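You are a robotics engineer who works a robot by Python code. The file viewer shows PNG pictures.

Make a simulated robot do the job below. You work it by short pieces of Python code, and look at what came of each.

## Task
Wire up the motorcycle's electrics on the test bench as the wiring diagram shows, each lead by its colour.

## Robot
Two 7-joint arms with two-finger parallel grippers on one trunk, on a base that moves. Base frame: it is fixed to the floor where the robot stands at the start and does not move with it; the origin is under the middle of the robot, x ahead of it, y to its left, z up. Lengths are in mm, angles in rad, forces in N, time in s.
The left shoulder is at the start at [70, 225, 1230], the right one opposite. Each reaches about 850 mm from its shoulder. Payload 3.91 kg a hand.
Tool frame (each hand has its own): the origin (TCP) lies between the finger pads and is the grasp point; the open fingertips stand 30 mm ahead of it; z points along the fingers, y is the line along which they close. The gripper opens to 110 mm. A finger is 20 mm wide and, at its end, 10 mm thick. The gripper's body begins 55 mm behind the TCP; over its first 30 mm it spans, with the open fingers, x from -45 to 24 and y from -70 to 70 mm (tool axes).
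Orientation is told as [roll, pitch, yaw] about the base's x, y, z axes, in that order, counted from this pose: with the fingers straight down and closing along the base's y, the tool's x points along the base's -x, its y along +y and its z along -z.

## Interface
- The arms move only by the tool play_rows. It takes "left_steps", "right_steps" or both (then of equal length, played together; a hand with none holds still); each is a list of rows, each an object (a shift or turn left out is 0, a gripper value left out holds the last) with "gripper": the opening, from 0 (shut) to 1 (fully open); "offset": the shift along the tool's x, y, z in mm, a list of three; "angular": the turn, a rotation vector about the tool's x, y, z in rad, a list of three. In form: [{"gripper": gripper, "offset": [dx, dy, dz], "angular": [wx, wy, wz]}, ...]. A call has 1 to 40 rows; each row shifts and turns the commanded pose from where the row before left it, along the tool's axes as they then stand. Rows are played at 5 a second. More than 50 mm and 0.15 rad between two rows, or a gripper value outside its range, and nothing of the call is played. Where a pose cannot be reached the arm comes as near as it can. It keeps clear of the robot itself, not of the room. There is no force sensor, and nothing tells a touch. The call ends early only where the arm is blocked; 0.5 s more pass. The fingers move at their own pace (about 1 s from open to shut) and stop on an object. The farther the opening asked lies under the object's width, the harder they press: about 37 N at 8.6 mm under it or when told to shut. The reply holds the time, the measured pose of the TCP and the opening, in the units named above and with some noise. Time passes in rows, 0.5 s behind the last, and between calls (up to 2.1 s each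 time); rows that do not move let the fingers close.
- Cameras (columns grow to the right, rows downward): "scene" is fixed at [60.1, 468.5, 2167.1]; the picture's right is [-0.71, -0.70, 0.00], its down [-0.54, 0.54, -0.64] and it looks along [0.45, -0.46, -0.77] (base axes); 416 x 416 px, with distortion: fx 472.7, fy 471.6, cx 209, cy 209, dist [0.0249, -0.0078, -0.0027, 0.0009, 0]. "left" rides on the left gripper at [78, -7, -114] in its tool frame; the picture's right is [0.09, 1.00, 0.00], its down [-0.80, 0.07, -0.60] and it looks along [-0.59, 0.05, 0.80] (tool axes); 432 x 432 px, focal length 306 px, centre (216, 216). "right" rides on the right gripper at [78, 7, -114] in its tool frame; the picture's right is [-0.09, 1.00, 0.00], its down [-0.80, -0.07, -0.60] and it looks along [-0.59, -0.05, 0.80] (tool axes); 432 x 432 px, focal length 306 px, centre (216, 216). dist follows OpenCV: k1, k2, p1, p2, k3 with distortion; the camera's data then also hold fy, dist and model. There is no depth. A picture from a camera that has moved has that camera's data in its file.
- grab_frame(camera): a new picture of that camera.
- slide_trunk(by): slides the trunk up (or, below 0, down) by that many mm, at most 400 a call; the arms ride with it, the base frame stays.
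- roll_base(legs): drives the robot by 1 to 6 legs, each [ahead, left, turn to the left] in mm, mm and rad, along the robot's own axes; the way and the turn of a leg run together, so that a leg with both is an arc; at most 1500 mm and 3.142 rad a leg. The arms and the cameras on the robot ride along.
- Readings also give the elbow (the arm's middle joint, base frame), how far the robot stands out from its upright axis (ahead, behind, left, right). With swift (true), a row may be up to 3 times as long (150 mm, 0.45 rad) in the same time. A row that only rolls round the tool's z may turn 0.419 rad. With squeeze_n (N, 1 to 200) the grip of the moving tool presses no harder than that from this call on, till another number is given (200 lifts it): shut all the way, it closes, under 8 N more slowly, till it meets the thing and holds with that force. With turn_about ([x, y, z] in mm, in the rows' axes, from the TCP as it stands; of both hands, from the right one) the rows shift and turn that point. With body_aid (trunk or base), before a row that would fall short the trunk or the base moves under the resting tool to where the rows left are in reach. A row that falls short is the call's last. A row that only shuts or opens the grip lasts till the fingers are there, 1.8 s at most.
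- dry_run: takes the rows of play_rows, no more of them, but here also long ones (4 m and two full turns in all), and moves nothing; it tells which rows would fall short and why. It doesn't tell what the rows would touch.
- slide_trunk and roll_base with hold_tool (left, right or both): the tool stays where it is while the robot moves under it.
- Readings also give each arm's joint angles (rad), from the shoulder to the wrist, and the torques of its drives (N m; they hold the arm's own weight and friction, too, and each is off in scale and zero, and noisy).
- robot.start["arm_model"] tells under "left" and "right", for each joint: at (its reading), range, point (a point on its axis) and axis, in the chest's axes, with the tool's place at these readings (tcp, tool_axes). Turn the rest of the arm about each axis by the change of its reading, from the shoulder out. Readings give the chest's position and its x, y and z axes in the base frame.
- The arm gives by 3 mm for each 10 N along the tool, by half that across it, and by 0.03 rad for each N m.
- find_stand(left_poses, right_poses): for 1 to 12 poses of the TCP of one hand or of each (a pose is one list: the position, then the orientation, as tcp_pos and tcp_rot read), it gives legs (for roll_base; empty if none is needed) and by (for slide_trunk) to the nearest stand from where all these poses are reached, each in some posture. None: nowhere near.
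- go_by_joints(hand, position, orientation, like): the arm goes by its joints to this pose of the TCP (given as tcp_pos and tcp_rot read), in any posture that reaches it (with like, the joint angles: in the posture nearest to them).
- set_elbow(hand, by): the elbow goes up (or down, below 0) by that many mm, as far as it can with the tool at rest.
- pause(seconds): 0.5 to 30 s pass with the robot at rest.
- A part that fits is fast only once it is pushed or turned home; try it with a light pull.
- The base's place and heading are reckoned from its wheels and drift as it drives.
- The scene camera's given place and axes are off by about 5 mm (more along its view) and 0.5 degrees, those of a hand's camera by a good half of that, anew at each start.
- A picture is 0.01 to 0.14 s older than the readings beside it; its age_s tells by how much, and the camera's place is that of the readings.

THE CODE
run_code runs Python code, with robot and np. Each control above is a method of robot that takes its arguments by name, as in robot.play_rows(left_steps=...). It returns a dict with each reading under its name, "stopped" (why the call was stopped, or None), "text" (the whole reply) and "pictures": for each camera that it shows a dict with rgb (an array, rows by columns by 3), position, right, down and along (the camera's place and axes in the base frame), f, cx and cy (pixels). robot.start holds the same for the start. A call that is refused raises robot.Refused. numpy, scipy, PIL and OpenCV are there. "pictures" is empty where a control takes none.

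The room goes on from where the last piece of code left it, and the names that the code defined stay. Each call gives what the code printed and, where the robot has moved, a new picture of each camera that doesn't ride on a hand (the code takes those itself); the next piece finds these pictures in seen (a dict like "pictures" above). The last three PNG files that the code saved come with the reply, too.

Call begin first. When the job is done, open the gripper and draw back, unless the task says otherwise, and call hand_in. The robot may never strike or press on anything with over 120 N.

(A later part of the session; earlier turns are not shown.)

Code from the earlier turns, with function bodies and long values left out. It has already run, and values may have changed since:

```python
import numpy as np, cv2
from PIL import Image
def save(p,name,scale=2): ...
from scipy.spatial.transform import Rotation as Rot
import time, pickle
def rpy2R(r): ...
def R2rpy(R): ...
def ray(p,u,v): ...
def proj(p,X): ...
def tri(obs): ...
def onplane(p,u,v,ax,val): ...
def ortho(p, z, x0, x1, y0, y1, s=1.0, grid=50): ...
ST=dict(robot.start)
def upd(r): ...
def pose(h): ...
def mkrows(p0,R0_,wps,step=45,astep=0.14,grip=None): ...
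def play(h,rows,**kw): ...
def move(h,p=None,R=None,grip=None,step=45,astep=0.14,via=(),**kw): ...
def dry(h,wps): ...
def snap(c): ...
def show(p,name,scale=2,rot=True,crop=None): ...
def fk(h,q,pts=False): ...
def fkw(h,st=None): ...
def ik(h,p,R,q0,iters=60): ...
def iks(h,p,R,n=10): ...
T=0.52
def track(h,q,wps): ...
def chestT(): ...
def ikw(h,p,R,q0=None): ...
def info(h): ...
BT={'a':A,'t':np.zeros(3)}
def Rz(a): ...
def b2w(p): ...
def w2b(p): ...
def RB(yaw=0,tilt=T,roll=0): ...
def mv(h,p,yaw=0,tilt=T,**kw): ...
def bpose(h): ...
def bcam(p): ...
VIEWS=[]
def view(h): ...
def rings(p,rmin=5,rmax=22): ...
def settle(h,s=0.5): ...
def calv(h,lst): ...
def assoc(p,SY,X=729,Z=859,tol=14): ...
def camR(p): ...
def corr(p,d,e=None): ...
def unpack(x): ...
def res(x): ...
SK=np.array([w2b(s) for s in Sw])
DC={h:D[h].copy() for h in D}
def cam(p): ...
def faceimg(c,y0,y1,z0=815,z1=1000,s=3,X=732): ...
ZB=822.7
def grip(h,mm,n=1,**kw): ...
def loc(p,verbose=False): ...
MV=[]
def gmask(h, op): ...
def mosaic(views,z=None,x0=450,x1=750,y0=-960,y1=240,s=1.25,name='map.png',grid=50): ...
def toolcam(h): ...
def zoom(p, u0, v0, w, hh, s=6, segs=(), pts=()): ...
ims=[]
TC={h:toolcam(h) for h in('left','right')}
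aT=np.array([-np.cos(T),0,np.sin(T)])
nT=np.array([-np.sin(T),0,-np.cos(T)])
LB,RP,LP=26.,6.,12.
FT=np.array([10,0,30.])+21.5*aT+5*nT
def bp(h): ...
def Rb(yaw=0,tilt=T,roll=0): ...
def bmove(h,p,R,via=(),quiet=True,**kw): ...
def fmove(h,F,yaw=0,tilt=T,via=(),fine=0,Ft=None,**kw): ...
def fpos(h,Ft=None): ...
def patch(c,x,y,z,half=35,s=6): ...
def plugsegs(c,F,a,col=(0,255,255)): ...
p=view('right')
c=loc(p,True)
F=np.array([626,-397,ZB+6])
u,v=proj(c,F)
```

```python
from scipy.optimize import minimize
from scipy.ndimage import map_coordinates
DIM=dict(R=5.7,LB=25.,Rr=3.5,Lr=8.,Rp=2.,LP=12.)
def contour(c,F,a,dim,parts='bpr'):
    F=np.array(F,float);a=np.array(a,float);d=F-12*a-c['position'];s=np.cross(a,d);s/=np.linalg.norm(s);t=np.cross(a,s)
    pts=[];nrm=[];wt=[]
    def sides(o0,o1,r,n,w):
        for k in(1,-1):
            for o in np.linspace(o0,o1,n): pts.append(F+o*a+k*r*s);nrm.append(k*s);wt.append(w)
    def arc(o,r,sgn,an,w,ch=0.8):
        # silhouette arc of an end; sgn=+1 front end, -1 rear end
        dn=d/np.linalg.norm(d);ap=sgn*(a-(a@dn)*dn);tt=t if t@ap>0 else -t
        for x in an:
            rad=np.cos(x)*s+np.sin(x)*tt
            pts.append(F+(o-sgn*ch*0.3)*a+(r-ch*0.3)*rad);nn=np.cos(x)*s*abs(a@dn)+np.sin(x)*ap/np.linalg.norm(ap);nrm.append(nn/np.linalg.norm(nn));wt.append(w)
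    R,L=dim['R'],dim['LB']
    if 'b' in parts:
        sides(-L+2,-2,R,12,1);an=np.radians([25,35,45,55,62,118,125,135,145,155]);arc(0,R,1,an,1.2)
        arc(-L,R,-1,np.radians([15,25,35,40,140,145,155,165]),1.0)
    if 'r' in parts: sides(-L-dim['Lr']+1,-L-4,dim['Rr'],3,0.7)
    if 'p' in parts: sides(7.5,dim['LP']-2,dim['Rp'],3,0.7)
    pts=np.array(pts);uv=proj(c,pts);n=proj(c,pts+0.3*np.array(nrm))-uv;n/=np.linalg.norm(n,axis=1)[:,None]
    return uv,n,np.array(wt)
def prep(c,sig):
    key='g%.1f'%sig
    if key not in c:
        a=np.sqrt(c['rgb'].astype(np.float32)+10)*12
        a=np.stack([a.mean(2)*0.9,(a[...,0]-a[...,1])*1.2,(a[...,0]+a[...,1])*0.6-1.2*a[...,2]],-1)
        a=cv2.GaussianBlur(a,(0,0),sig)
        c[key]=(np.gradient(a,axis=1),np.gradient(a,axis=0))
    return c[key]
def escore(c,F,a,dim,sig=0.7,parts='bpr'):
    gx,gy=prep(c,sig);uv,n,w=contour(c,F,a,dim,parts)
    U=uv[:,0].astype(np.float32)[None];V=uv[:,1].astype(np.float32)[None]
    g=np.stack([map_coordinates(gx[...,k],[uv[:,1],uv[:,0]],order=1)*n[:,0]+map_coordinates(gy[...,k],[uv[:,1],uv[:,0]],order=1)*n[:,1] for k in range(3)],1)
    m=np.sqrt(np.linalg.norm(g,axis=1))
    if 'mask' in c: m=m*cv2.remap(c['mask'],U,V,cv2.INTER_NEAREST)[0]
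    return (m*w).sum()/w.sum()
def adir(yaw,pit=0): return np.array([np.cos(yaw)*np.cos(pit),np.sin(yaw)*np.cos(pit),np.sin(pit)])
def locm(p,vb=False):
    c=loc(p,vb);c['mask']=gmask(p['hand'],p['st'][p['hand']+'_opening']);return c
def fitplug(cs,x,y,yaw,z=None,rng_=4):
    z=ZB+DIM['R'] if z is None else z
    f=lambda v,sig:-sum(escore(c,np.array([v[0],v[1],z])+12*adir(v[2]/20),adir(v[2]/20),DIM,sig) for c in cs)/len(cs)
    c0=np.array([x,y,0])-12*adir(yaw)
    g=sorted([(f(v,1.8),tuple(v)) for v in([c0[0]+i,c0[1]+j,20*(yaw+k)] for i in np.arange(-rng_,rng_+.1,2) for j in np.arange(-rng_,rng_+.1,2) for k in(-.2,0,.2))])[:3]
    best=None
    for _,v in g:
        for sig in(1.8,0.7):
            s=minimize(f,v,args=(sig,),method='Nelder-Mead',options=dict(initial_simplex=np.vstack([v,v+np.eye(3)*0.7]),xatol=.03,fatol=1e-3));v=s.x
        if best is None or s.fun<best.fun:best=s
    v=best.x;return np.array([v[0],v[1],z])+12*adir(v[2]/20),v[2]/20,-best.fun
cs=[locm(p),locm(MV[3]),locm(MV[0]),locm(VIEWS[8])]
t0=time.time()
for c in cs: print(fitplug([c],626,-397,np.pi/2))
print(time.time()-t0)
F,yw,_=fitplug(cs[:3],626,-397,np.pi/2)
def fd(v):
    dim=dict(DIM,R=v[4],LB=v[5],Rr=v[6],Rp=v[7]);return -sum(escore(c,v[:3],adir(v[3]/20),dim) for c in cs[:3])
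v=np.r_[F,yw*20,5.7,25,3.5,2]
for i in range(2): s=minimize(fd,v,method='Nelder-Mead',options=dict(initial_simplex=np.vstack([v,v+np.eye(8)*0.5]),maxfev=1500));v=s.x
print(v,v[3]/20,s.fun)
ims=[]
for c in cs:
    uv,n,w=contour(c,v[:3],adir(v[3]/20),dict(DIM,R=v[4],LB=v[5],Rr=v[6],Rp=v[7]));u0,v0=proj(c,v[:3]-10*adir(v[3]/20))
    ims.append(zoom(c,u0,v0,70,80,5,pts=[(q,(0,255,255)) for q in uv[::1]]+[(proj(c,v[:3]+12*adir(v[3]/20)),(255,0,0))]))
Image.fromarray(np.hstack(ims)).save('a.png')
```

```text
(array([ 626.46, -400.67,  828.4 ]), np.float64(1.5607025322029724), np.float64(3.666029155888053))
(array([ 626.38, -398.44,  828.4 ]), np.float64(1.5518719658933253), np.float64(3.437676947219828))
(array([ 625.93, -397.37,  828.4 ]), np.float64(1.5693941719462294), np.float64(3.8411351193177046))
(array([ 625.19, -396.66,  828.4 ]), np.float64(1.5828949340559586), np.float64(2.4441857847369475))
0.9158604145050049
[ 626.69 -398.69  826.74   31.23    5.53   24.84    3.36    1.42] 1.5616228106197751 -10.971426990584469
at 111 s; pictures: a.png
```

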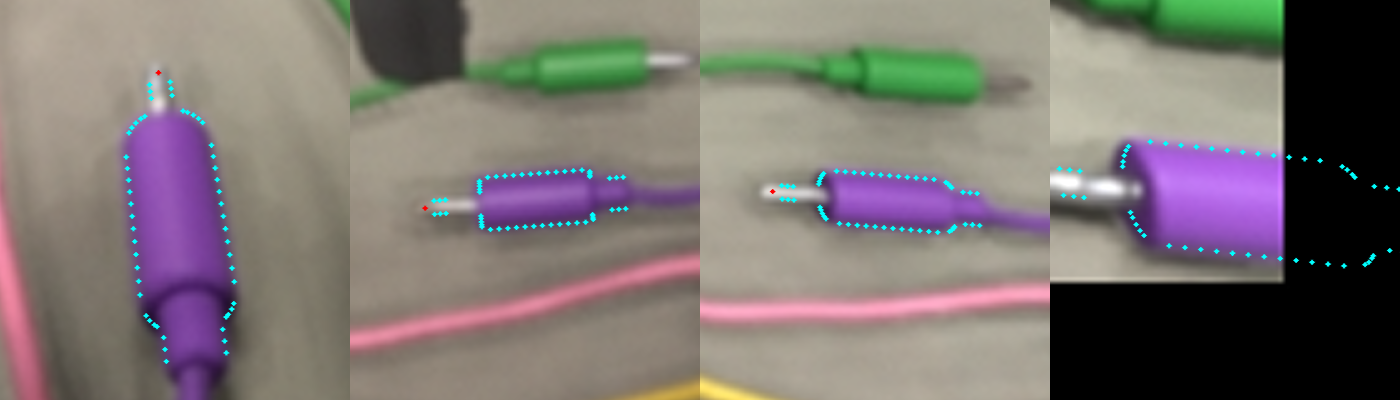

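```python
DIM.update(R=5.5,LB=25.,Rr=3.4,Rp=1.8,LP=13.5);ZB=821.3;RP=5.5;LB=25.;LP=13.5
FT=np.array([10,0,30.])+21*aT+4.8*nT
def offs(c,F): return c['e'][:3]+np.cross(c['e'][3:],np.array(F)-c['position'])
def nudge(h,d,w=(0,0,0),n=1,Ft=None,**kw):
    # shift in bench axes, turning about the plug's front
    p,R=bp(h);Ft=FT if Ft is None else Ft
    dR=Rot.from_rotvec(w).as_matrix();R1=dR@R;p1=p+np.array(d,float)+R@Ft-R1@Ft
    rows=mkrows(p,R,[(p1,R1)],max(np.linalg.norm(p1-p)/n+1e-6,1e-3),0.14)
    return play(h,rows,**kw)
h='right'
F=np.array([626.7,-398.7,826.8]);off=offs(cs[0],F);print(off)
fmove(h,F-off+[0,0,15],1.56,fine=1);settle(h);print(fpos(h))
p=view(h);c=locm(p,True);F1,yw,sc=fitplug([c],*F[:2],1.56,rng_=2);print(F1,yw,sc,F1-offs(c,F1))
u0,v0=proj(c,F1);im1=zoom(c,u0,v0-10,130,130,4,plugsegs(c,F1,adir(yw)))
Image.fromarray(im1).save('a.png')
```

```text
[-1.3   0.64 -0.3 ]
[ 628.75 -399.58  842.63]
loc [12, 11] [ 0.03  0.01  1.05  0.13 -0.2   0.32] 0.04
[ 626.44 -399.78  826.8 ] 1.57150443217891 3.656597029640336 [ 626.44 -399.81  825.73]
at 114 s; pictures: scene, a.png
```

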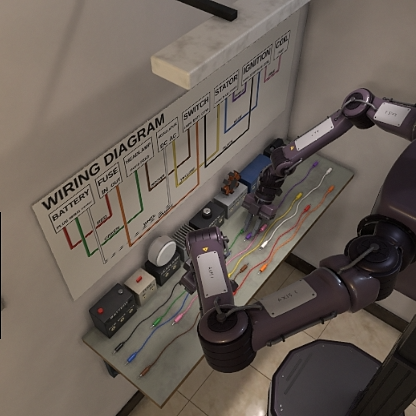

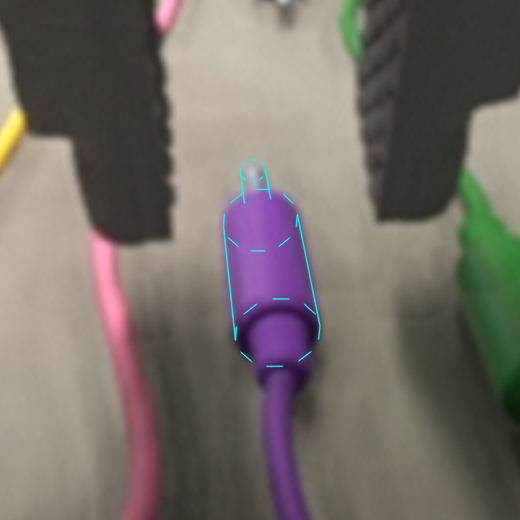

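```python
grip(h,20)
tg=F1-offs(c,F1);d=tg+[0,0,3]-fpos(h);nudge(h,d,n=2)
for i in range(6):
    p=view(h);c=locm(p);f=fpos(h);print(f,f+offs(c,f),len(c['obs']),ST[h+'_joint torques'])
    if i<5: nudge(h,[0,0,-1])
F2,yw,sc=fitplug([c],*F[:2],1.56,rng_=2);print(F2,yw,sc)
u0,v0=proj(c,F2);Image.fromarray(zoom(c,u0,v0-10,130,130,4,plugsegs(c,F2,adir(yw)))).save('a.png')
```

```text
[ 626.25 -397.14  827.97] [ 626.21 -396.91  828.49] 1 [15.93, 0.44, 6.63, -0.07, 0.8, 0.19, -0.09]
[ 626.28 -397.05  827.57] [ 625.88 -396.83  827.45] 1 [14.67, -0.01, 6.2, -0.81, 0.72, 0.09, -0.16]
[ 628.77 -398.51  827.2 ] [ 628.43 -398.31  827.12] 1 [14.33, 1.1, 5.59, -0.5, 0.59, 0.0, -0.17]
[ 628.76 -398.56  826.95] [ 628.47 -397.92  828.2 ] 1 [13.95, 0.68, 5.23, -0.69, 0.35, -0.04, -0.18]
[ 627.52 -397.32  827.15] [ 627.22 -396.68  828.37] 1 [13.1, 0.3, 4.83, -0.71, 0.25, -0.14, -0.15]
[ 627.77 -397.26  826.93] [ 626.79 -396.47  827.34] 1 [13.29, -0.14, 4.58, -1.13, 0.4, -0.45, -0.17]
[ 626.39 -399.92  826.8 ] 1.5760621361769567 3.601557641961891
at 118 s; pictures: scene, a.png
```

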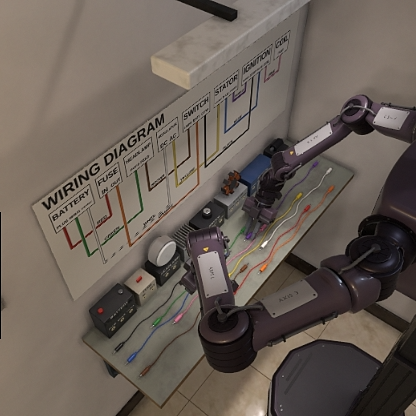

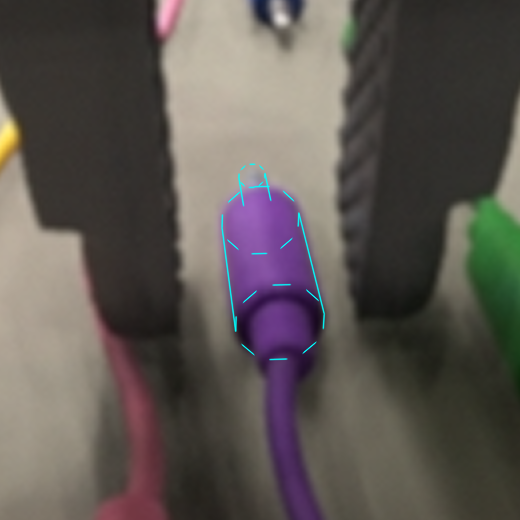

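```python
# nominal camera-in-tool
for hh,sg in(('left',-1),('right',1)):
    q=dict(TC[hh]);M=camR(q);q0={'position':np.array([78,7.*sg,-114]),'right':M[:,0],'down':M[:,1],'along':M[:,2]}
    TC[hh]['position']=q0['position']+M@DC[hh][:3]
LC=np.array([10,0,30.])
MG=np.stack([aT,np.array([0,1.,0]),nT],1)   # grip frame (fwd,left,up) in tool axes; origin: lowest finger corner
def gcam(p):
    h=p['hand'];q=dict(p);t=TC[h]
    q['position']=MG.T@(t['position']-LC)
    for k in('right','down','along'): q[k]=MG.T@t[k]
    q['mask']=gmask(h,p['st'][h+'_opening']-3)
    return q
g=gcam(p);print(g['position'],fitplug([g],19,0,0,z=5.5,rng_=2))
nudge(h,[0,0,6]);nudge(h,[0.8,-3,0]);nudge(h,[0,0,-2.5])
p=view(h);g=gcam(p);print(fpos(h),fitplug([g],21,0,0,z=5.5,rng_=2),ST[h+'_joint torques'])
im1=zoom(g,*proj(g,[15,0,5]),110,110,4)
grip(h,0);settle(h);print(ST[h+'_opening'])
p=view(h);g=gcam(p);Fg,yw,sc=fitplug([g],21,0,0,z=5.5,rng_=2);print(Fg,yw,sc)
im2=zoom(g,*proj(g,[15,0,5]),110,110,4,plugsegs(g,Fg,adir(yw)))
Image.fromarray(np.hstack([im1,im2])).save('a.png')
```

```text
[-130.76    7.48   92.94] (array([19.57, -0.7 ,  5.5 ]), np.float64(-0.01851091871563833), np.float64(3.4017908363352616))
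[ 627.91 -399.09  827.42] (array([18.95,  0.08,  5.5 ]), np.float64(0.013961283490571085), np.float64(3.651644033938385)) [14.98, 1.17, 5.58, -1.13, 0.34, 0.05, -0.13]
10.3
[21.42  2.27  5.5 ] 0.21368366795485869 0.32240867163487585
at 121 s; pictures: scene, a.png
```

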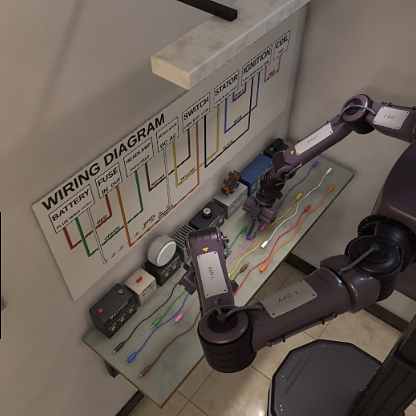

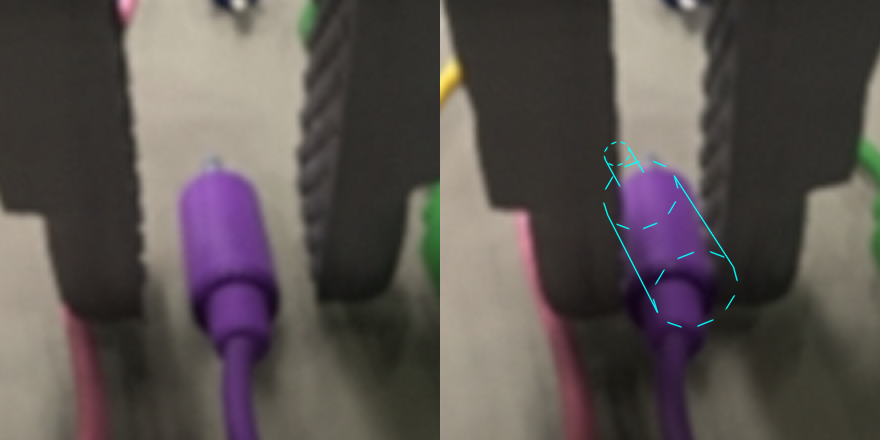

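```python
f=fpos(h)
fmove(h,[690,SK[14,1],880],0,via=[(f+[0,0,55],np.pi/2)],step=25);settle(h);info(h);print(fpos(h))
p=view(h);g=gcam(p);c=locm(p,True)
im1=zoom(g,*proj(g,[15,0,5]),160,140,4)
print(dry('left',[(b2w([620,-330,960]),RB(-1.1,0.7))]))
Image.fromarray(im1).save('a.png')
```

```text
right [716.6, -447.7, 906.1] [-0.009, -0.529, 0.109] q [1.084, 0.714, -1.794, 1.492, -0.508, -0.644, 2.08] elb [473.8, -693.5, 1290.9] open 10.3
[ 689.22 -524.38  880.14]
loc [12, 13, 14, 16, 17, 18] [ 0.49  1.75 -0.31  0.75  0.01 -0.12] 0.03
every row is in reach
at 126 s; pictures: scene, a.png
```

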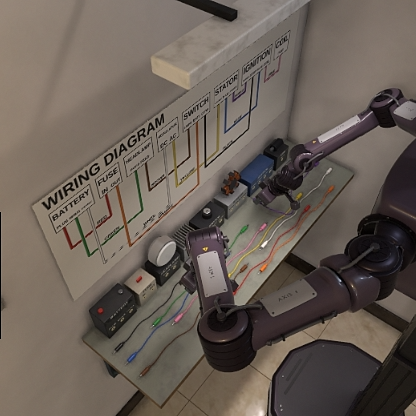

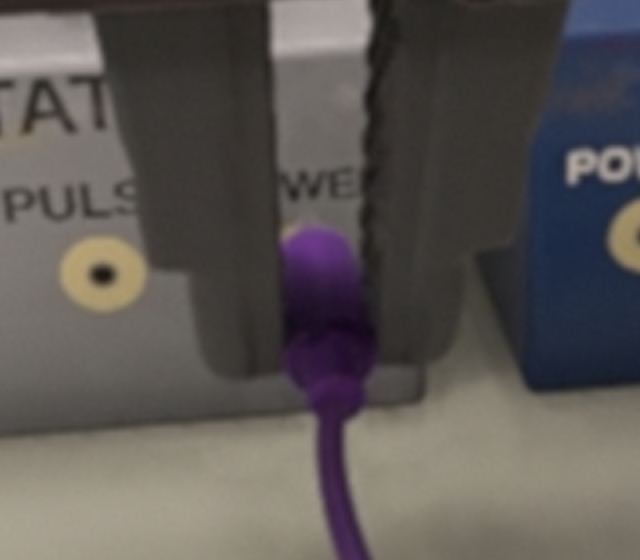

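```python
print(dry('left',[(b2w([630,-250,980]),RB(-0.9,0.7)),(b2w([640,-395,910]),RB(-1.5,0.95))]))
ok=bmove('left',np.array([640,-395,910.]),Rb(-1.5,0.95),via=[(np.array([630,-250,980.]),Rb(-0.9,0.7))],grip=1);settle('left');info('left')
ps=view('left');cl=locm(ps,True);pr=view('right');cr=locm(pr,True)
f=fpos('right');f=f+offs(cr,f)
Image.fromarray(np.hstack([zoom(cl,216,130,300,260,2),zoom(cl,*proj(cl,f-[10,0,0]),80,65,8,plugsegs(cl,f,[1,0,0]))])).save('a.png')
```

```text
every row is in reach
left [681.9, -319.9, 910.1] [0.001, -0.953, -1.382] q [1.087, 0.291, -1.951, 1.009, -0.143, 0.483, 0.97] elb [436.7, 3.1, 1255.4] open 110.2
loc [12, 13] [-0.48  0.12 -1.13 -0.2   0.25  0.12] 0.03
loc [12, 13, 14, 16, 17, 18] [ 1.06 -0.71 -0.57  1.59 -0.   -0.68] 0.04
at 130 s; pictures: scene, a.png
```

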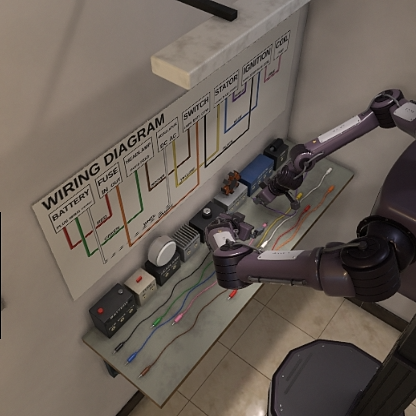

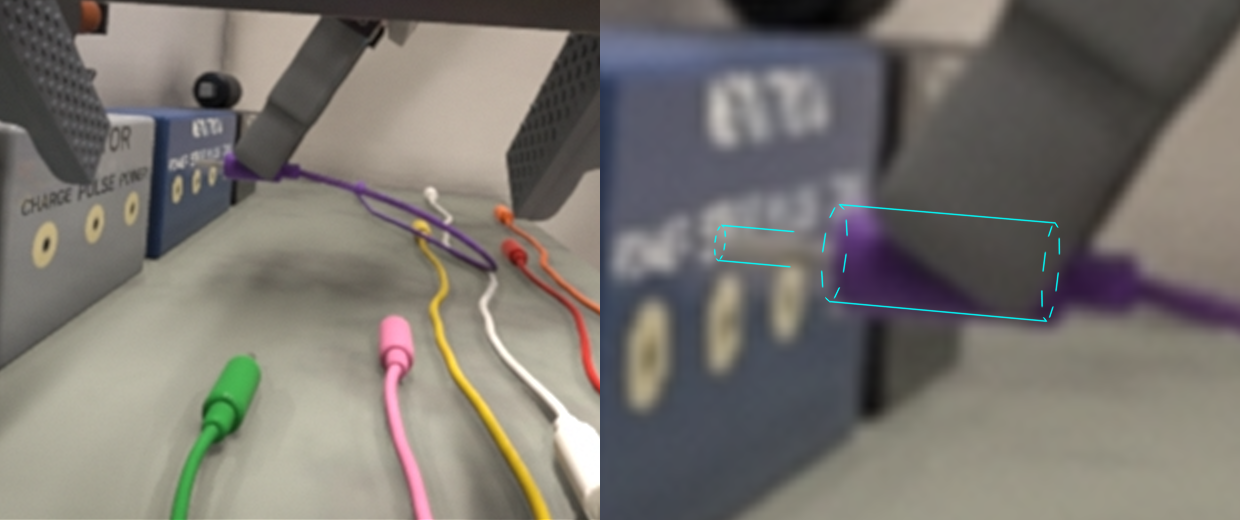

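```python
def hcontour(c,F,a,dim):
    F=np.array(F,float);d=F-12*a-c['position'];dn=d/np.linalg.norm(d);s=np.cross(a,d);s/=np.linalg.norm(s);t=np.cross(a,s)
    if t[2]<0:t=-t
    pts=[];tan=[];wt=[]
    def arc(o,r,angs,w):
        for x in np.radians(angs): pts.append(F+o*a+r*(np.cos(x)*s+np.sin(x)*t));tan.append(-np.sin(x)*s+np.cos(x)*t);wt.append(w)
    def sides(os,r,w):
        for k in(1,-1):
            for o in os: pts.append(F+o*a+k*r*s);tan.append(a);wt.append(w)
    R,L,Rr,Lr=dim['R'],dim['LB'],dim['Rr'],dim['Lr']
    arc(-0.25,R-0.25,[35,45,55,65,75,85,95,105,115,125,135,145],1.5)
    arc(-L+0.25,R-0.25,[50,65,80,100,115,130],0.7)
    arc(-L+0.25,R-0.25,[-20,-30,-40,-140,-150,-160],0.7)
    sides([-L-Lr+1,-L-Lr+2.5,-L-Lr+4],Rr,0.8)
    arc(-L-Lr+0.15,Rr-0.15,[-15,-30,-42,-138,-150,-165],1.0)
    arc(-L-Lr+0.15,Rr-0.15,[50,75,105,130],0.5)
    pts=np.array(pts);uv=proj(c,pts);tn=proj(c,pts+0.3*np.array(tan))-uv;tn/=np.linalg.norm(tn,axis=1)[:,None]
    return uv,np.c_[tn[:,1],-tn[:,0]],np.array(wt)
def gscore(c,uv,n,w,sig):
    gx,gy=prep(c,sig)
    g=np.stack([map_coordinates(gx[...,k],[uv[:,1],uv[:,0]],order=1)*n[:,0]+map_coordinates(gy[...,k],[uv[:,1],uv[:,0]],order=1)*n[:,1] for k in range(3)],1)
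    return (np.sqrt(np.linalg.norm(g,axis=1))*w).sum()/w.sum()
def nm(f,v,st,**kw):
    v=np.array(v,float);return minimize(f,v,method='Nelder-Mead',options=dict(initial_simplex=np.vstack([v,v+np.diag(np.ones(len(v))*st)]),xatol=.02,fatol=1e-4,**kw))
def held(v,up):
    a=adir(v[3]/20,v[2]/20);return np.array([v[0]-17,v[1],up])+17*a,a
def fitheld(g,up=4.7,f0=20):
    def f(v,sig):
        F,a=held(v,up);return -gscore(g,*hcontour(g,F,a,DIM),sig)+0.02*v[1]**2+0.1*v[3]**2+0.002*v[2]**2
    cand=sorted([(f([x,0,pt,0],1.2),x,pt) for x in np.arange(f0-6,f0+6.1,1) for pt in np.arange(-4,4.1,1)])[:3]
    s=min([nm(lambda v:f(v,0.7),nm(lambda v:f(v,1.2),[x,0,pt,0],0.5).x,0.3) for _,x,pt in cand],key=lambda s:s.fun)
    F,a=held(s.x,up);return F,a,-s.fun
def enh(p,gam=0.6):
    q=dict(p);q['rgb']=(255*(p['rgb']/255.)**gam).astype(np.uint8);return q
def g2b(c,h):
    # grip frame -> bench frame from a localized camera
    Rt=camR(c)@camR(TC[h]).T;pt=c['position']-Rt@TC[h]['position'];return Rt@MG,pt+Rt@LC
g=gcam(pr);Fg,ag,sc=fitheld(g);print(Fg,ag,sc)
M,o=g2b(cr,'right');Fb=o+M@Fg;ab=M@ag;print(Fb,ab)
uv,n,w=hcontour(g,Fg,ag,DIM)
i1=zoom(enh(g),*proj(g,[10,0,5]),50,75,8);i2=zoom(enh(g),*proj(g,[10,0,5]),50,75,8,pts=[(q,(0,255,255)) for q in uv]+[(proj(g,Fg+13.5*ag),(255,0,0))])
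i3=zoom(enh(cl),*proj(cl,Fb-10*ab),75,75,8,plugsegs(cl,Fb,ab),pts=[(proj(cl,Fb-33*ab),(255,0,0)),(proj(cl,o),(0,255,0))])
Image.fromarray(np.hstack([i1,i2,i3])).save('a.png')
```

```text
[20.99  0.49  4.89] [1.   0.01 0.01] 3.1787877159646585
[ 688.67 -523.8   880.02] [1.   0.01 0.02]
at 130 s; pictures: a.png
```

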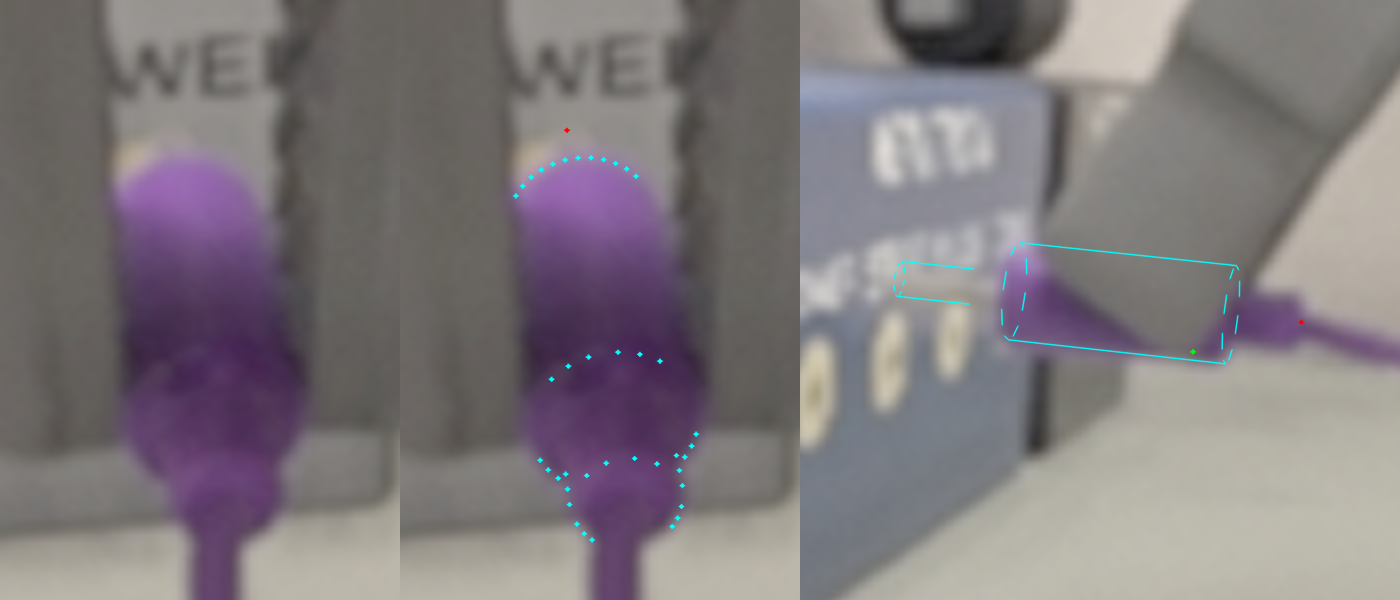

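```python
HG={}
HG['right']=(Fg+[0,0,-0.35],adir(np.arctan2(ag[1],ag[0]),np.arcsin(ag[2])-0.02))
def tipstate(h):
    p=view(h);c=locm(p);M,o=g2b(c,h);Fg,ag=HG[h]
    return o+M@(Fg+LP*ag),M@ag,c,p
def tipT(h): return LC+MG@(HG[h][0]+LP*HG[h][1])
def servo(h,tg,tol=0.35,it=6,ang=True,vb=True,gain=1.0):
    for i in range(it+1):
        t,a,c,p=tipstate(h);e=tg-t;w=np.cross(a,[1,0,0])
        if vb: print('tip err',-e,'ang',a[1:],len(c['obs']))
        if (np.abs(e[1:]).max()<tol and abs(e[0])<1.0 and (not ang or np.abs(w).max()<0.02)) or i==it: break
        nudge(h,gain*e,w if ang and np.abs(w).max()>0.012 else (0,0,0),n=max(1,int(np.linalg.norm(e)/12+1)),Ft=tipT(h))
    return t,a,c,p
k=14
servo('right',SK[k]+[-10,0,0],tol=1,it=2)
t,a,c,p=servo('right',SK[k]+[-4,0,0])
cl=locm(view('left'),True)
def both(h,t,a,c,cl,name='a.png'):
    F=t-LP*a
    i1=zoom(enh(c),*proj(c,F-10*a),90,90,6,pts=[(proj(c,t),(255,0,0)),(proj(c,SK[k]),(0,255,0))])
    i3=zoom(enh(cl),*proj(cl,F),75,67.5,8,pts=[(proj(cl,t),(255,0,0)),(proj(cl,SK[k]),(0,255,0))])
    Image.fromarray(np.hstack([i1,i3])).save(name)
both('right',t,a,c,cl)
```

```text
tip err [-19.82  -0.09  24.02] ang [0.01 0.  ] 6
tip err [ 2.35  1.99 -0.1 ] ang [ 0.01 -0.  ] 5
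tip err [ 0.53 -0.12 -0.16] ang [0.01 0.  ] 6
tip err [-5.46 -0.12 -0.16] ang [0.01 0.  ] 5
tip err [-0.9  -0.65  0.47] ang [ 0.01 -0.  ] 4
tip err [-0.03 -0.1  -0.63] ang [ 0.01 -0.  ] 4
tip err [0.52 0.23 0.2 ] ang [ 0. -0.] 4
loc [12, 13, 14] [-0.46  0.09 -1.21 -0.47  0.26  0.28] 0.05
at 135 s; pictures: scene, a.png
```

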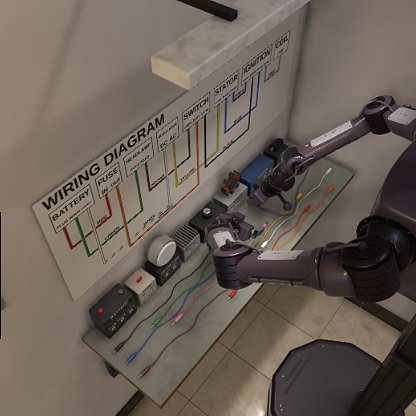

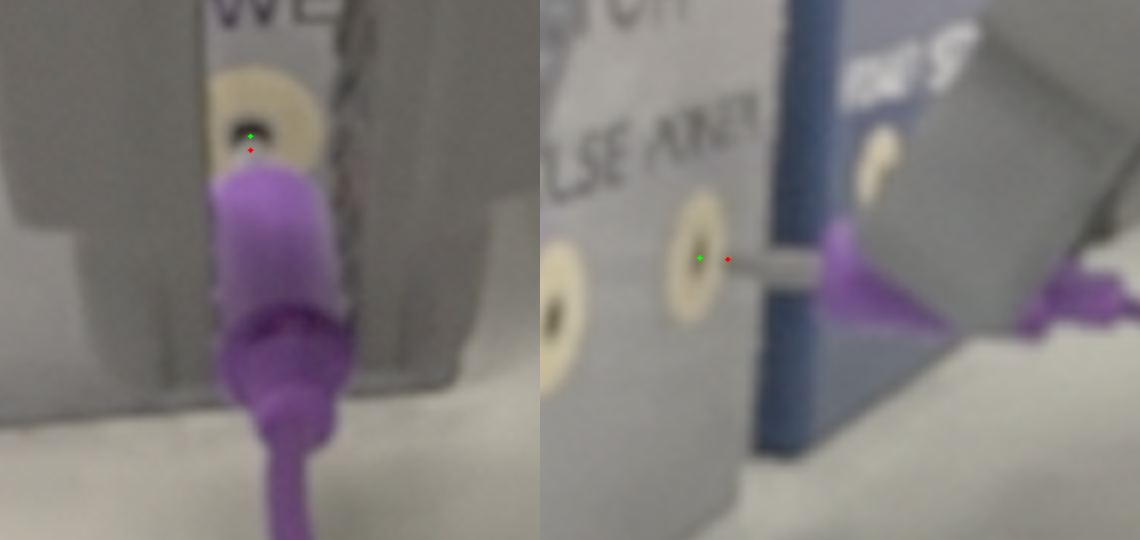

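```python
h='right';ims=[]
def force(h,tau0):
    q=ST[h+'_joint angles'];p,R,ps,axs=fk(h,q,True);tip=p+R@FT
    J=np.cross(axs,tip-ps)/1000.;dt=np.array(ST[h+'_joint torques'])-tau0
    f=np.linalg.lstsq(J,dt,rcond=None)[0];return Rz(BT['a']).T@np.array(ST['chest axes']).T@f
tau0=np.array(ST[h+'_joint torques'])
for i in range(6):
    nudge(h,[2,0,0.2 if i==0 else 0]);t,a,c,p=tipstate(h);print(i,t-SK[k],a[1:],force(h,tau0),ST[h+'_opening'])
    if i in(1,3,5):
        cl=locm(view('left'));ims.append(zoom(enh(cl),*proj(cl,SK[k]-[15,0,0]),60,45,7,pts=[(proj(cl,t-LP*a),(255,0,0))]))
Image.fromarray(np.hstack(ims)).save('a.png')
```

```text
0 [-2.45 -0.54  0.09] [0. 0.] [ 4.04  1.27 -4.21] 10.3
1 [-0.13 -0.74 -0.08] [ 0.01 -0.  ] [ 2.76  0.95 -2.41] 10.3
2 [1.82 0.11 0.48] [ 0.01 -0.  ] [ 3.78  0.12 -1.9 ] 10.3
3 [3.09 0.17 0.48] [ 0. -0.] [ 6.31  2.   -3.98] 10.3
4 [3.66 0.13 0.47] [ 0.01 -0.01] [ 7.76  1.17 -4.35] 10.3
5 [6.51 0.15 0.49] [ 0.01 -0.  ] [ 8.26  1.6  -4.82] 10.3
at 138 s; pictures: scene, a.png
```

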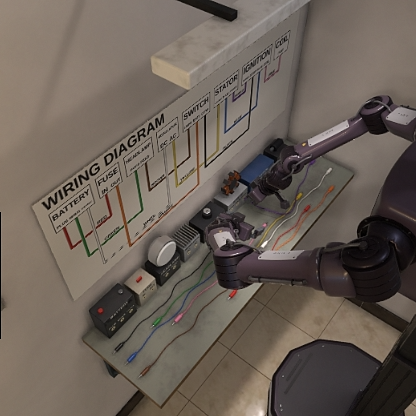

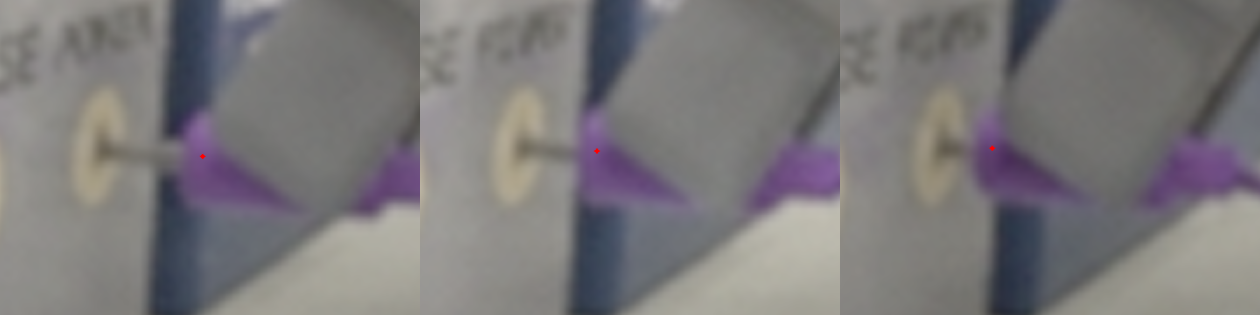

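```python
ims=[]
for i in range(7):
    nudge(h,[2,0,0]);t,a,c,p=tipstate(h);Fg2,ag2,sc=fitheld(gcam(p));print(i,t-SK[k],a[1:],force(h,tau0),Fg2,ag2[1:])
    if i in(2,4,6):
        cl=locm(view('left'));ims.append(zoom(enh(cl),*proj(cl,SK[k]-[15,0,0]),60,45,7,pts=[(proj(cl,t-LP*a),(255,0,0))]))
Image.fromarray(np.hstack(ims)).save('a.png')
```

```text
0 [6.52 0.12 0.5 ] [ 0.01 -0.  ] [ 9.49  1.06 -5.18] [21.49  0.44  4.92] [0.01 0.01]
1 [7.43 0.12 0.48] [ 0.01 -0.01] [11.74  0.87 -6.04] [21.48  0.34  4.9 ] [0.01 0.01]
2 [8.   0.11 0.45] [ 0.01 -0.01] [13.7   0.64 -6.55] [21.44  0.31  4.92] [0.   0.01]
3 [9.   0.14 0.37] [ 0.01 -0.01] [16.44  0.63 -6.04] [21.63  0.33  5.02] [0.01 0.02]
4 [12.76  0.17  0.36] [ 0.01 -0.01] [13.86  0.74 -5.02] [21.5   0.52  4.97] [0.01 0.02]
5 [13.    0.21  0.24] [ 0.01 -0.01] [17.28  2.42 -7.68] [21.45  0.55  5.  ] [0.01 0.02]
6 [13.07  0.3  -0.11] [ 0.01 -0.02] [20.3   2.72 -8.35] [21.64  0.5   5.24] [0.01 0.03]
at 141 s; pictures: scene, a.png
```

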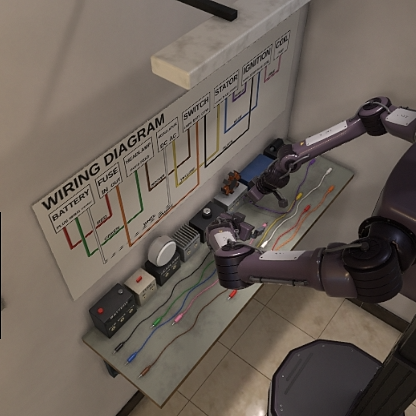

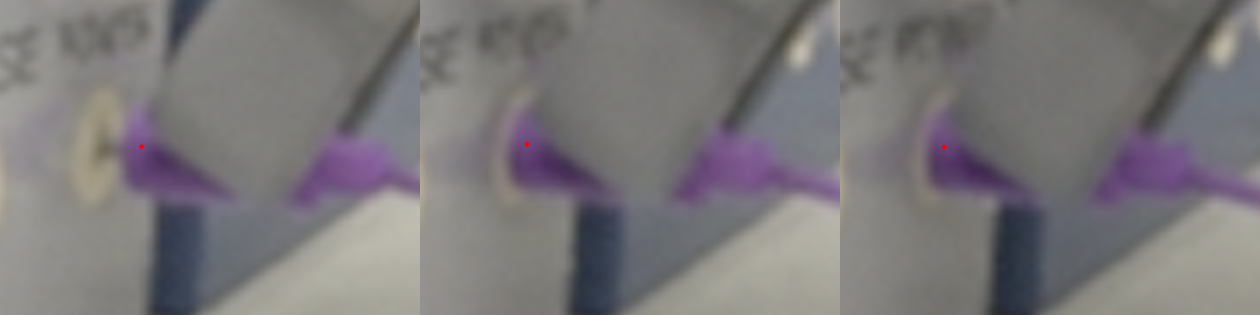

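```python
for dx in(-5,-4,-2,-2):
    nudge(h,[dx,0,0]);t,a,c,p=tipstate(h);print(dx,t-SK[k],a[1:],force(h,tau0))
```

```text
-5 [13.02  0.28 -0.1 ] [ 0.01 -0.01] [11.3   1.14 -3.37]
-4 [13.02  0.29  0.1 ] [ 0.01 -0.  ] [1.3  0.47 0.22]
-2 [13.02  0.26  0.33] [0.01 0.  ] [-2.95  0.12  0.74]
-2 [12.97  0.23  0.4 ] [0. 0.] [-5.11  0.34  1.18]
at 143 s; pictures: scene
```

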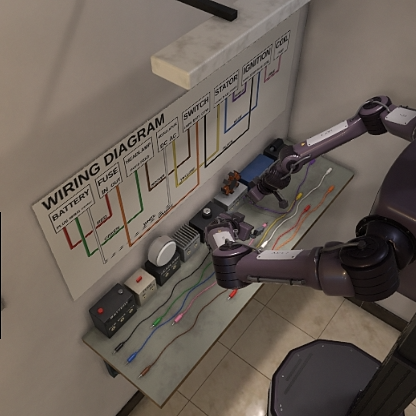

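```python
nudge(h,[4,0,0]);grip(h,21);nudge(h,[-18,0,35],n=3);nudge(h,[-40,0,50],n=2)
cl=locm(view('left'));p=view(h);c=locm(p)
Image.fromarray(np.hstack([zoom(cl,216,130,300,260,2),zoom(c,216,130,400,260,2)])).save('a.png')
```

```text
at 147 s; pictures: scene, a.png
```

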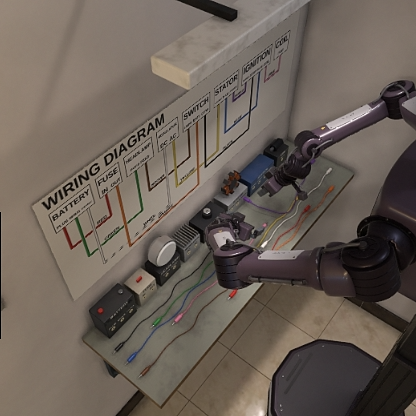

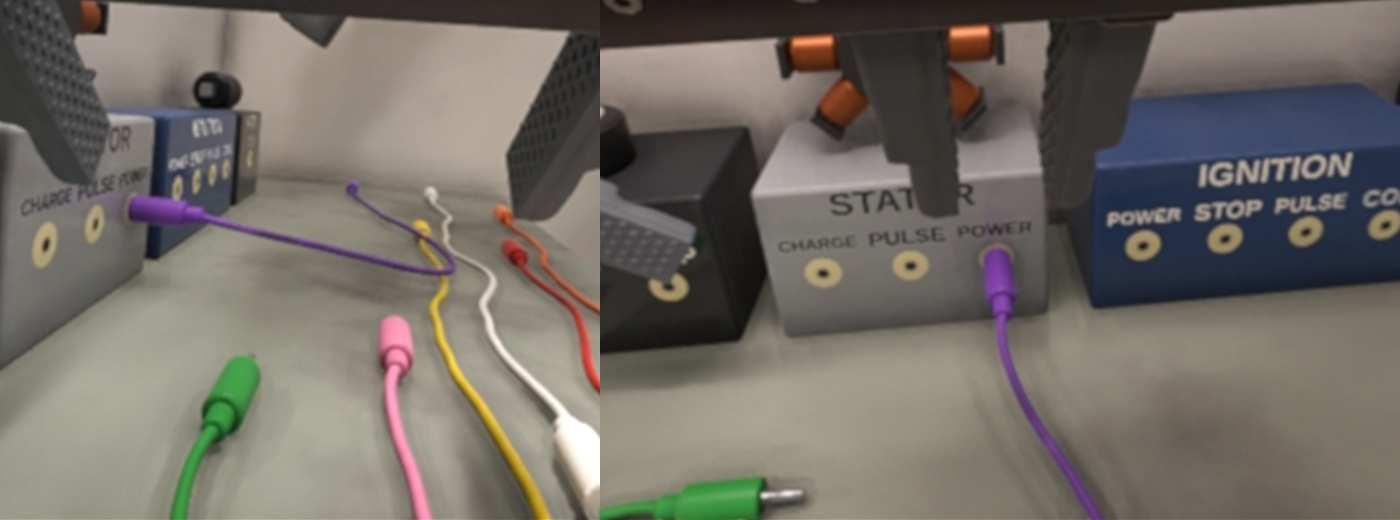

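```python
bmove('left',np.array([570,-150,1020.]),Rb(0,T),via=[(np.array([620,-330,1000.]),Rb(-1.2,0.8))],grip=22/110)
ZP=826.8
def elb(h): return w2b(ST[h+'_elbow'])
def plugimg(c,F,yw,w=200,hh=150,s=3):
    return zoom(c,*proj(c,F-10*adir(yw)),w,hh,s,plugsegs(c,F,adir(yw)))
PK={}
def hover(h,x,y,yaw,via=(),op=22,hz=45,rng_=6,name='a.png',**kw):
    ok=fmove(h,[x,y,ZP+hz],yaw,via=via,grip=op/110,**kw)
    if not ok: return False
    settle(h);p=view(h);c=locm(p);F,yw,sc=fitplug([c],x,y,yaw,z=ZP,rng_=rng_)
    print('hover: plug',F,round(yw,3),'score',round(sc,2),'rings',len(c['obs']),'elbow',elb(h),'q',ST[h+'_joint angles'])
    PK[h]=(F,yw,offs(c,F))
    sg=plugsegs(c,F,adir(yw))
    for s in(1,-1):   # where the finger tips will land
        a=adir(yw);l=adir(yw+np.pi/2);o=F-21*a-[0,0,5.5]
        q=[proj(c,o+i*a+s*j*l) for i,j in((-4,op/2),(10,op/2),(10,op/2+10.5),(-4,op/2+10.5))]
        sg+=[(q[i],q[(i+1)%4],(255,255,0)) for i in range(4)]
    if name: Image.fromarray(zoom(c,216,120,300,230,2,sg) if False else zoom(c,*proj(c,F-10*adir(yw)+[0,0,15]),240,190,3,sg)).save(name)
    return True
def descend(h,side=0,dyaw=0,name='b.png'):
    F,yw,off=PK[h];a=adir(yw);l=adir(yw+np.pi/2)
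    fmove(h,F-off+[0,0,12]+side*l,yw+dyaw);p=view(h);c=locm(p)
    F1,yw1,sc=fitplug([c],F[0],F[1],yw,z=ZP,rng_=2)
    if np.linalg.norm(F1-F)>5 or sc<1.8: print('fit differs',F1,yw1,sc);F1=F;yw1=yw
    M,o=g2b(c,h);f=o+M@np.array([21,0,5.5]);d=F1+side*l-f;dy=(yw1+dyaw-np.arctan2(M[1,0],M[0,0])+np.pi)%(2*np.pi)-np.pi
    nudge(h,[d[0],d[1],0],[0,0,dy if abs(dy)>0.03 else 0]);nudge(h,[0,0,d[2]-1.0],n=3)
    for it in range(3):
        p=view(h);g=gcam(p);g['mask']=np.ones((432,432),np.float32);Fg,yg,sc=fitplug([g],21,-side,-dyaw,z=5.3,rng_=2);c=locm(p);M,o=g2b(c,h)
        print('down: in grip',Fg,round(yg,3),round(sc,2),'corner z',round(o[2]-ZB,1))
        if abs(Fg[0]-21)<1.6 or it==2 or sc<1.8: break
        nudge(h,[0,0,4]);nudge(h,(Fg[0]-21)*a);nudge(h,[0,0,-4])
    i1=zoom(enh(g,.75),*proj(g,[12,0,5]),100,100,4,plugsegs(g,Fg,adir(yg)))
    PK[h+'img']=i1
    return Fg,sc
def heldimg(g,Fg,ag):
    uv,n,w=hcontour(g,Fg,ag,DIM)
    return zoom(enh(g),*proj(g,[10,0,5]),60,80,5,pts=[(q,(0,255,255)) for q in uv]+[(proj(g,Fg+LP*ag),(255,0,0))])
def measure(h,vb=True):
    p=view(h);g=gcam(p);Fg,ag,sc=fitheld(g)
    if vb: print('held',Fg,'yaw,pitch',ag[1:],'score',round(sc,2),'open',ST[h+'_opening'])
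    HG[h]=(Fg+[0,0,-0.75],adir(np.arctan2(ag[1],ag[0]),np.arcsin(ag[2])-0.015))
    return heldimg(g,Fg,ag)
def close(h,lift=30,name='b.png'):
    grip(h,0);print('opening',ST[h+'_opening'])
    nudge(h,[0,0,lift],n=3);im=measure(h)
    Image.fromarray(np.hstack([PK[h+'img'],im])).save(name)
hover('right',626,-883,-np.pi/2,via=[([620,-650,950],-0.3),([620,-800,920],-1.3)])
```

```text
hover: plug [ 631.64 -890.67  826.8 ] -1.664 score 1.47 rings 0 elbow [ 327.08 -759.13 1224.8 ] q [0.627, 0.754, -0.693, 0.883, -0.944, -1.037, 2.688]
at 155 s; pictures: scene, a.png
```

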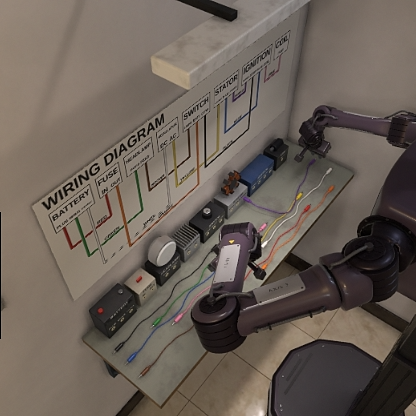

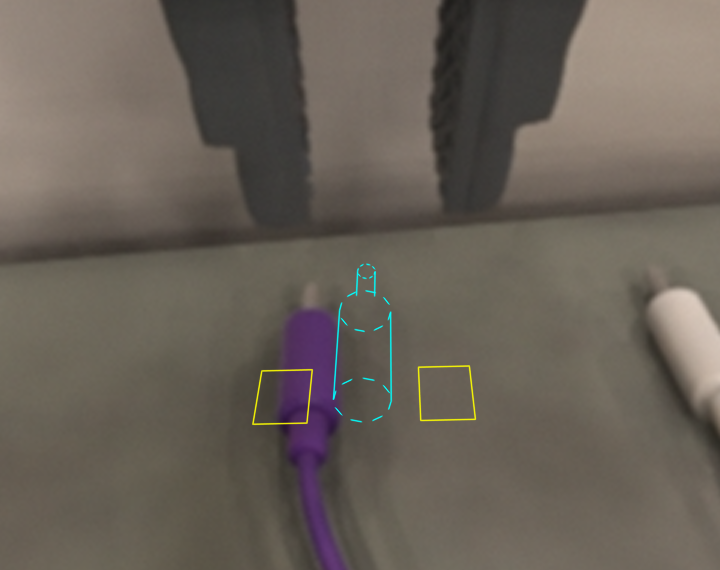

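```python
def cmask(im,col):
    a=im.astype(np.float32);valid=a.sum(2)>0
    hs=cv2.cvtColor(a/255,cv2.COLOR_RGB2HSV);H,S_,V=hs[...,0],hs[...,1],hs[...,2]
    bg=cv2.medianBlur(im.max(2),61).astype(np.float32)/255+1e-3;rv=V/bg
    hh=lambda lo,hi:((H-lo)%360)<=((hi-lo)%360)
    m={'purple':hh(262,305)&(S_>.3),'blue':hh(205,240)&(S_>.35),'green':hh(100,150)&(S_>.35),'yellow':hh(38,58)&(S_>.5),
       'red':hh(345,9)&(S_>.6),'orange':hh(10,32)&(S_>.6)&(rv>1.05),'brown':hh(5,30)&(S_>.4)&(rv<1.1),'pink':hh(318,352)&(S_>.22)&(S_<.66),
       'white':(S_<.22)&(rv>1.22),'black':(S_<.35)&(rv<.6)}[col]
    return (m&valid).astype(np.uint8)
def findplugs(im,X,Y,col,s):
    m=cmask(im,col);m=cv2.morphologyEx(m,cv2.MORPH_CLOSE,np.ones((3,3),np.uint8));k=int(8.3*s)|1
    o=cv2.morphologyEx(m,cv2.MORPH_OPEN,cv2.getStructuringElement(cv2.MORPH_ELLIPSE,(k,k)))
    n,lab,st,ce=cv2.connectedComponentsWithStats(o);out=[]
    for i in range(1,n):
        ar=st[i,4]/s/s
        if ar<130 or ar>750: continue
        q=np.c_[X[lab==i],Y[lab==i]];c0=q.mean(0);w,v=np.linalg.eigh(np.cov(q.T));a=v[:,1];hl=np.sqrt(3*w[1])
        if hl>27: continue
        dx,dy=X-c0[0],Y-c0[1];al=dx*a[0]+dy*a[1];la=np.abs(-dx*a[1]+dy*a[0])
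        f=[(m*((sg*al>hl+2)&(sg*al<hl+16)&(la<4))).sum() for sg in(1,-1)]
        if f[0]>f[1]:a=-a
        out.append((c0[0]+11*a[0],c0[1]+11*a[1],np.arctan2(a[1],a[0]),ar))
    return out
def seek(c,col,x,y,yaw,half=70):
    s=2;im,X,Y=patch(c,x,y,ZP,half,s)
    uv=proj(c,np.stack([X,Y,np.full_like(X,ZP)],-1)).astype(np.float32);im=im*(cv2.remap(c['mask'],uv[...,0],uv[...,1],cv2.INTER_NEAREST)>0)[...,None]*(X<728)[...,None]
    f=[q for q in findplugs(im,X,Y,col,s) if np.hypot(q[0]-x,q[1]-y)<45]
    if not f: print('seek: none');return x,y,yaw
    q=min(f,key=lambda q:np.hypot(q[0]-x,q[1]-y));d=(q[2]-yaw+np.pi/2)%np.pi-np.pi/2
    return q[0],q[1],yaw+d
def hover(h,col,x,y,yaw,via=(),op=22,hz=45,rng_=4,name='a.png',go=True,**kw):
    if go:
        if not fmove(h,[x,y,ZP+hz],yaw,via=via,grip=op/110,**kw): return False
        settle(h)
    p=view(h);c=locm(p)
    r1=fitplug([c],*seek(c,col,x,y,yaw),z=ZP,rng_=rng_) if col else (0,0,0)
    if r1[2]<2.6: r1=max([r1,fitplug([c],x,y,yaw,z=ZP,rng_=rng_)],key=lambda r:r[2])
    F,yw,sc=r1
    print('hover: plug',F,round(yw,3),'score',round(sc,2),'rings',len(c['obs']),'elbow',elb(h),'q',ST[h+'_joint angles'])
    PK[h]=(F,yw,offs(c,F))
    sg=plugsegs(c,F,adir(yw))
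    for s in(1,-1):
        a=adir(yw);l=adir(yw+np.pi/2);o=F-21*a-[0,0,5.5]
        q=[proj(c,o+i*a+s*j*l) for i,j in((-4,op/2),(10,op/2),(10,op/2+10.5),(-4,op/2+10.5))]
        sg+=[(q[i],q[(i+1)%4],(255,255,0)) for i in range(4)]
    if name: Image.fromarray(zoom(c,*proj(c,F-10*adir(yw)+[0,0,10]),220,170,3,sg)).save(name)
    return sc>2.0
if hover('right','purple',626,-883,-np.pi/2,go=False):
    Fg,sc=descend('right')
    if sc>2: close('right')
```

```text
hover: plug [ 643.43 -886.7   826.8 ] -1.6 score 3.0 rings 0 elbow [ 327.08 -759.13 1224.8 ] q [0.627, 0.754, -0.693, 0.883, -0.944, -1.037, 2.688]
down: in grip [23.4   0.52  5.3 ] -0.009 2.71 corner z -3.0
down: in grip [21.21  1.43  5.3 ] -0.006 2.74 corner z -1.4
opening 10.5
held [21.87 -0.02  5.24] yaw,pitch [-0.    0.03] score 2.95 open 10.5
at 161 s; pictures: scene, a.png, b.png
```

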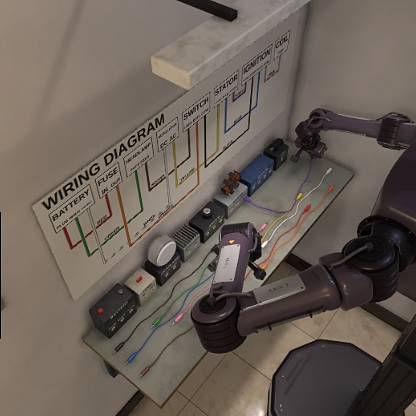

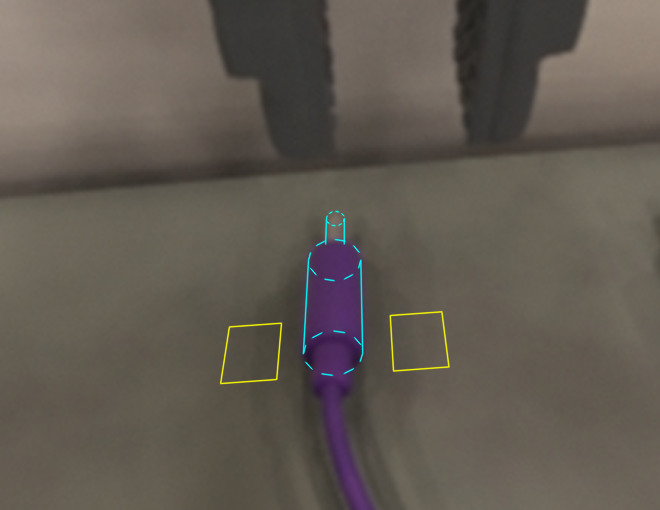

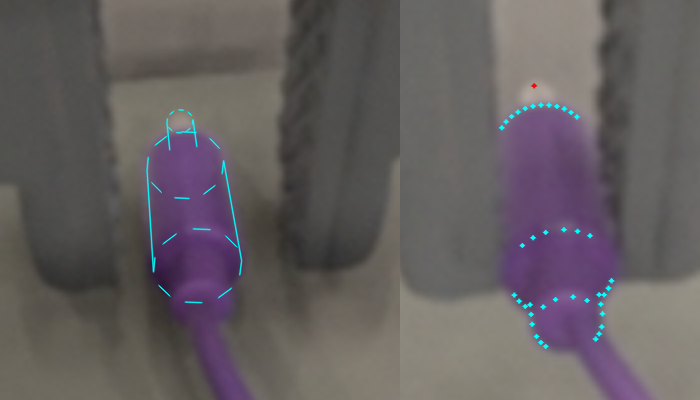

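```python
def align(h,k,via=(),name='a.png',**kw):
    ok=fmove(h,SK[k]+[-LP-24,0,3],0,via=via,**kw)
    if not ok: return False
    settle(h);im=measure(h)
    servo(h,SK[k]+[-11,0,0.5],tol=1.2,it=2,vb=False)
    t,a,c,p=servo(h,SK[k]+[-4.5,0,0.3],vb=False,tol=0.4)
    print('aligned: tip',t-SK[k],'ang',a[1:],'rings',[o[0]+1 for o in c['obs']],'elbow',elb(h))
    PK[h+'tip']=t-SK[k]
    i1=zoom(enh(c),*proj(c,t-22*a),80,80,5,pts=[(proj(c,t),(255,0,0)),(proj(c,SK[k]),(0,255,0))])
    i2=zoom(c,216,135,300,200,2)
    if name: Image.fromarray(np.hstack([im,i1,i2])).save(name)
    return len(c['obs'])>=2 and np.abs((t-SK[k])[1:]).max()<1.2
def insert(h,k,release=True,name='b.png',op=21):
    tau0=np.array(ST[h+'_joint torques']);x0=PK[h+'tip'][0];cmd=x0
    def step(d,n=1,lab=''):
        nonlocal cmd
        nudge(h,d,n=n);cmd+=d[0];t,a,c,p=tipstate(h)
        print(lab,'cmd %.1f'%cmd,'tip',t-SK[k],'ang',a[1:],'F',force(h,tau0).round(0),len(c['obs']));return (t-SK[k])[0],c
    d,c=step([7-x0,0,-0.3],5,'enter')
    if d<2.0:
        d,c=step([3,0,0],2,'enter2')
        if d<2.6:
            print('NOT ENTERED');nudge(h,[-cmd-6,0,0],n=2);return False
    d1,c=step([20-cmd,0,0],5,'push')
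    d2,c=step([3.5,0,0],2,'push2')
    if d2-d1>0.6 or d2<11.3:
        d1=d2;d2,c=step([3,0,0],2,'push3')
    if d2-d1>0.6 or d2<10.5:
        print('NOT HOME');nudge(h,[d2-cmd,0,0],n=2);return False
    d3,c=step([d2-3.5-cmd,0,0],4,'pull')
    im=measure(h)
    if d2-d3>0.7: print('GAVE WAY');return False
    nudge(h,[4.5,0,0],n=2)
    if release: letgo(h,k,name,op,im)
    return True
def letgo(h,k,name='b.png',op=21,im=None):
    grip(h,op);p,R=bp(h)
    bmove(h,p+[-45,0,70],R,via=[(p+[-6,0,22],R)],step=20);p=view(h);c=locm(p)
    F=SK[k]-[0.4,0,0]
    i1=zoom(enh(c,.75),*proj(c,F-[12,0,0]),80,80,5,plugsegs(c,F,[1,0,0]));i2=zoom(c,216,110,300,200,2)
    if name: Image.fromarray(np.hstack(([im] if im is not None else [])+[i1,i2])).save(name)
align('right',15,via=[([660,-850,900],-1.1),([685,-720,930],-0.3),([685,-600,920],0)],step=30)
```

```text
held [22.38  0.02  5.76] yaw,pitch [0.   0.06] score 3.34 open 10.5
aligned: tip [-4.21 -0.01  0.34] ang [-0.  0.] rings [14, 18, 19] elbow [ 337.97 -749.78 1220.  ]
at 170 s; pictures: scene, a.png
```

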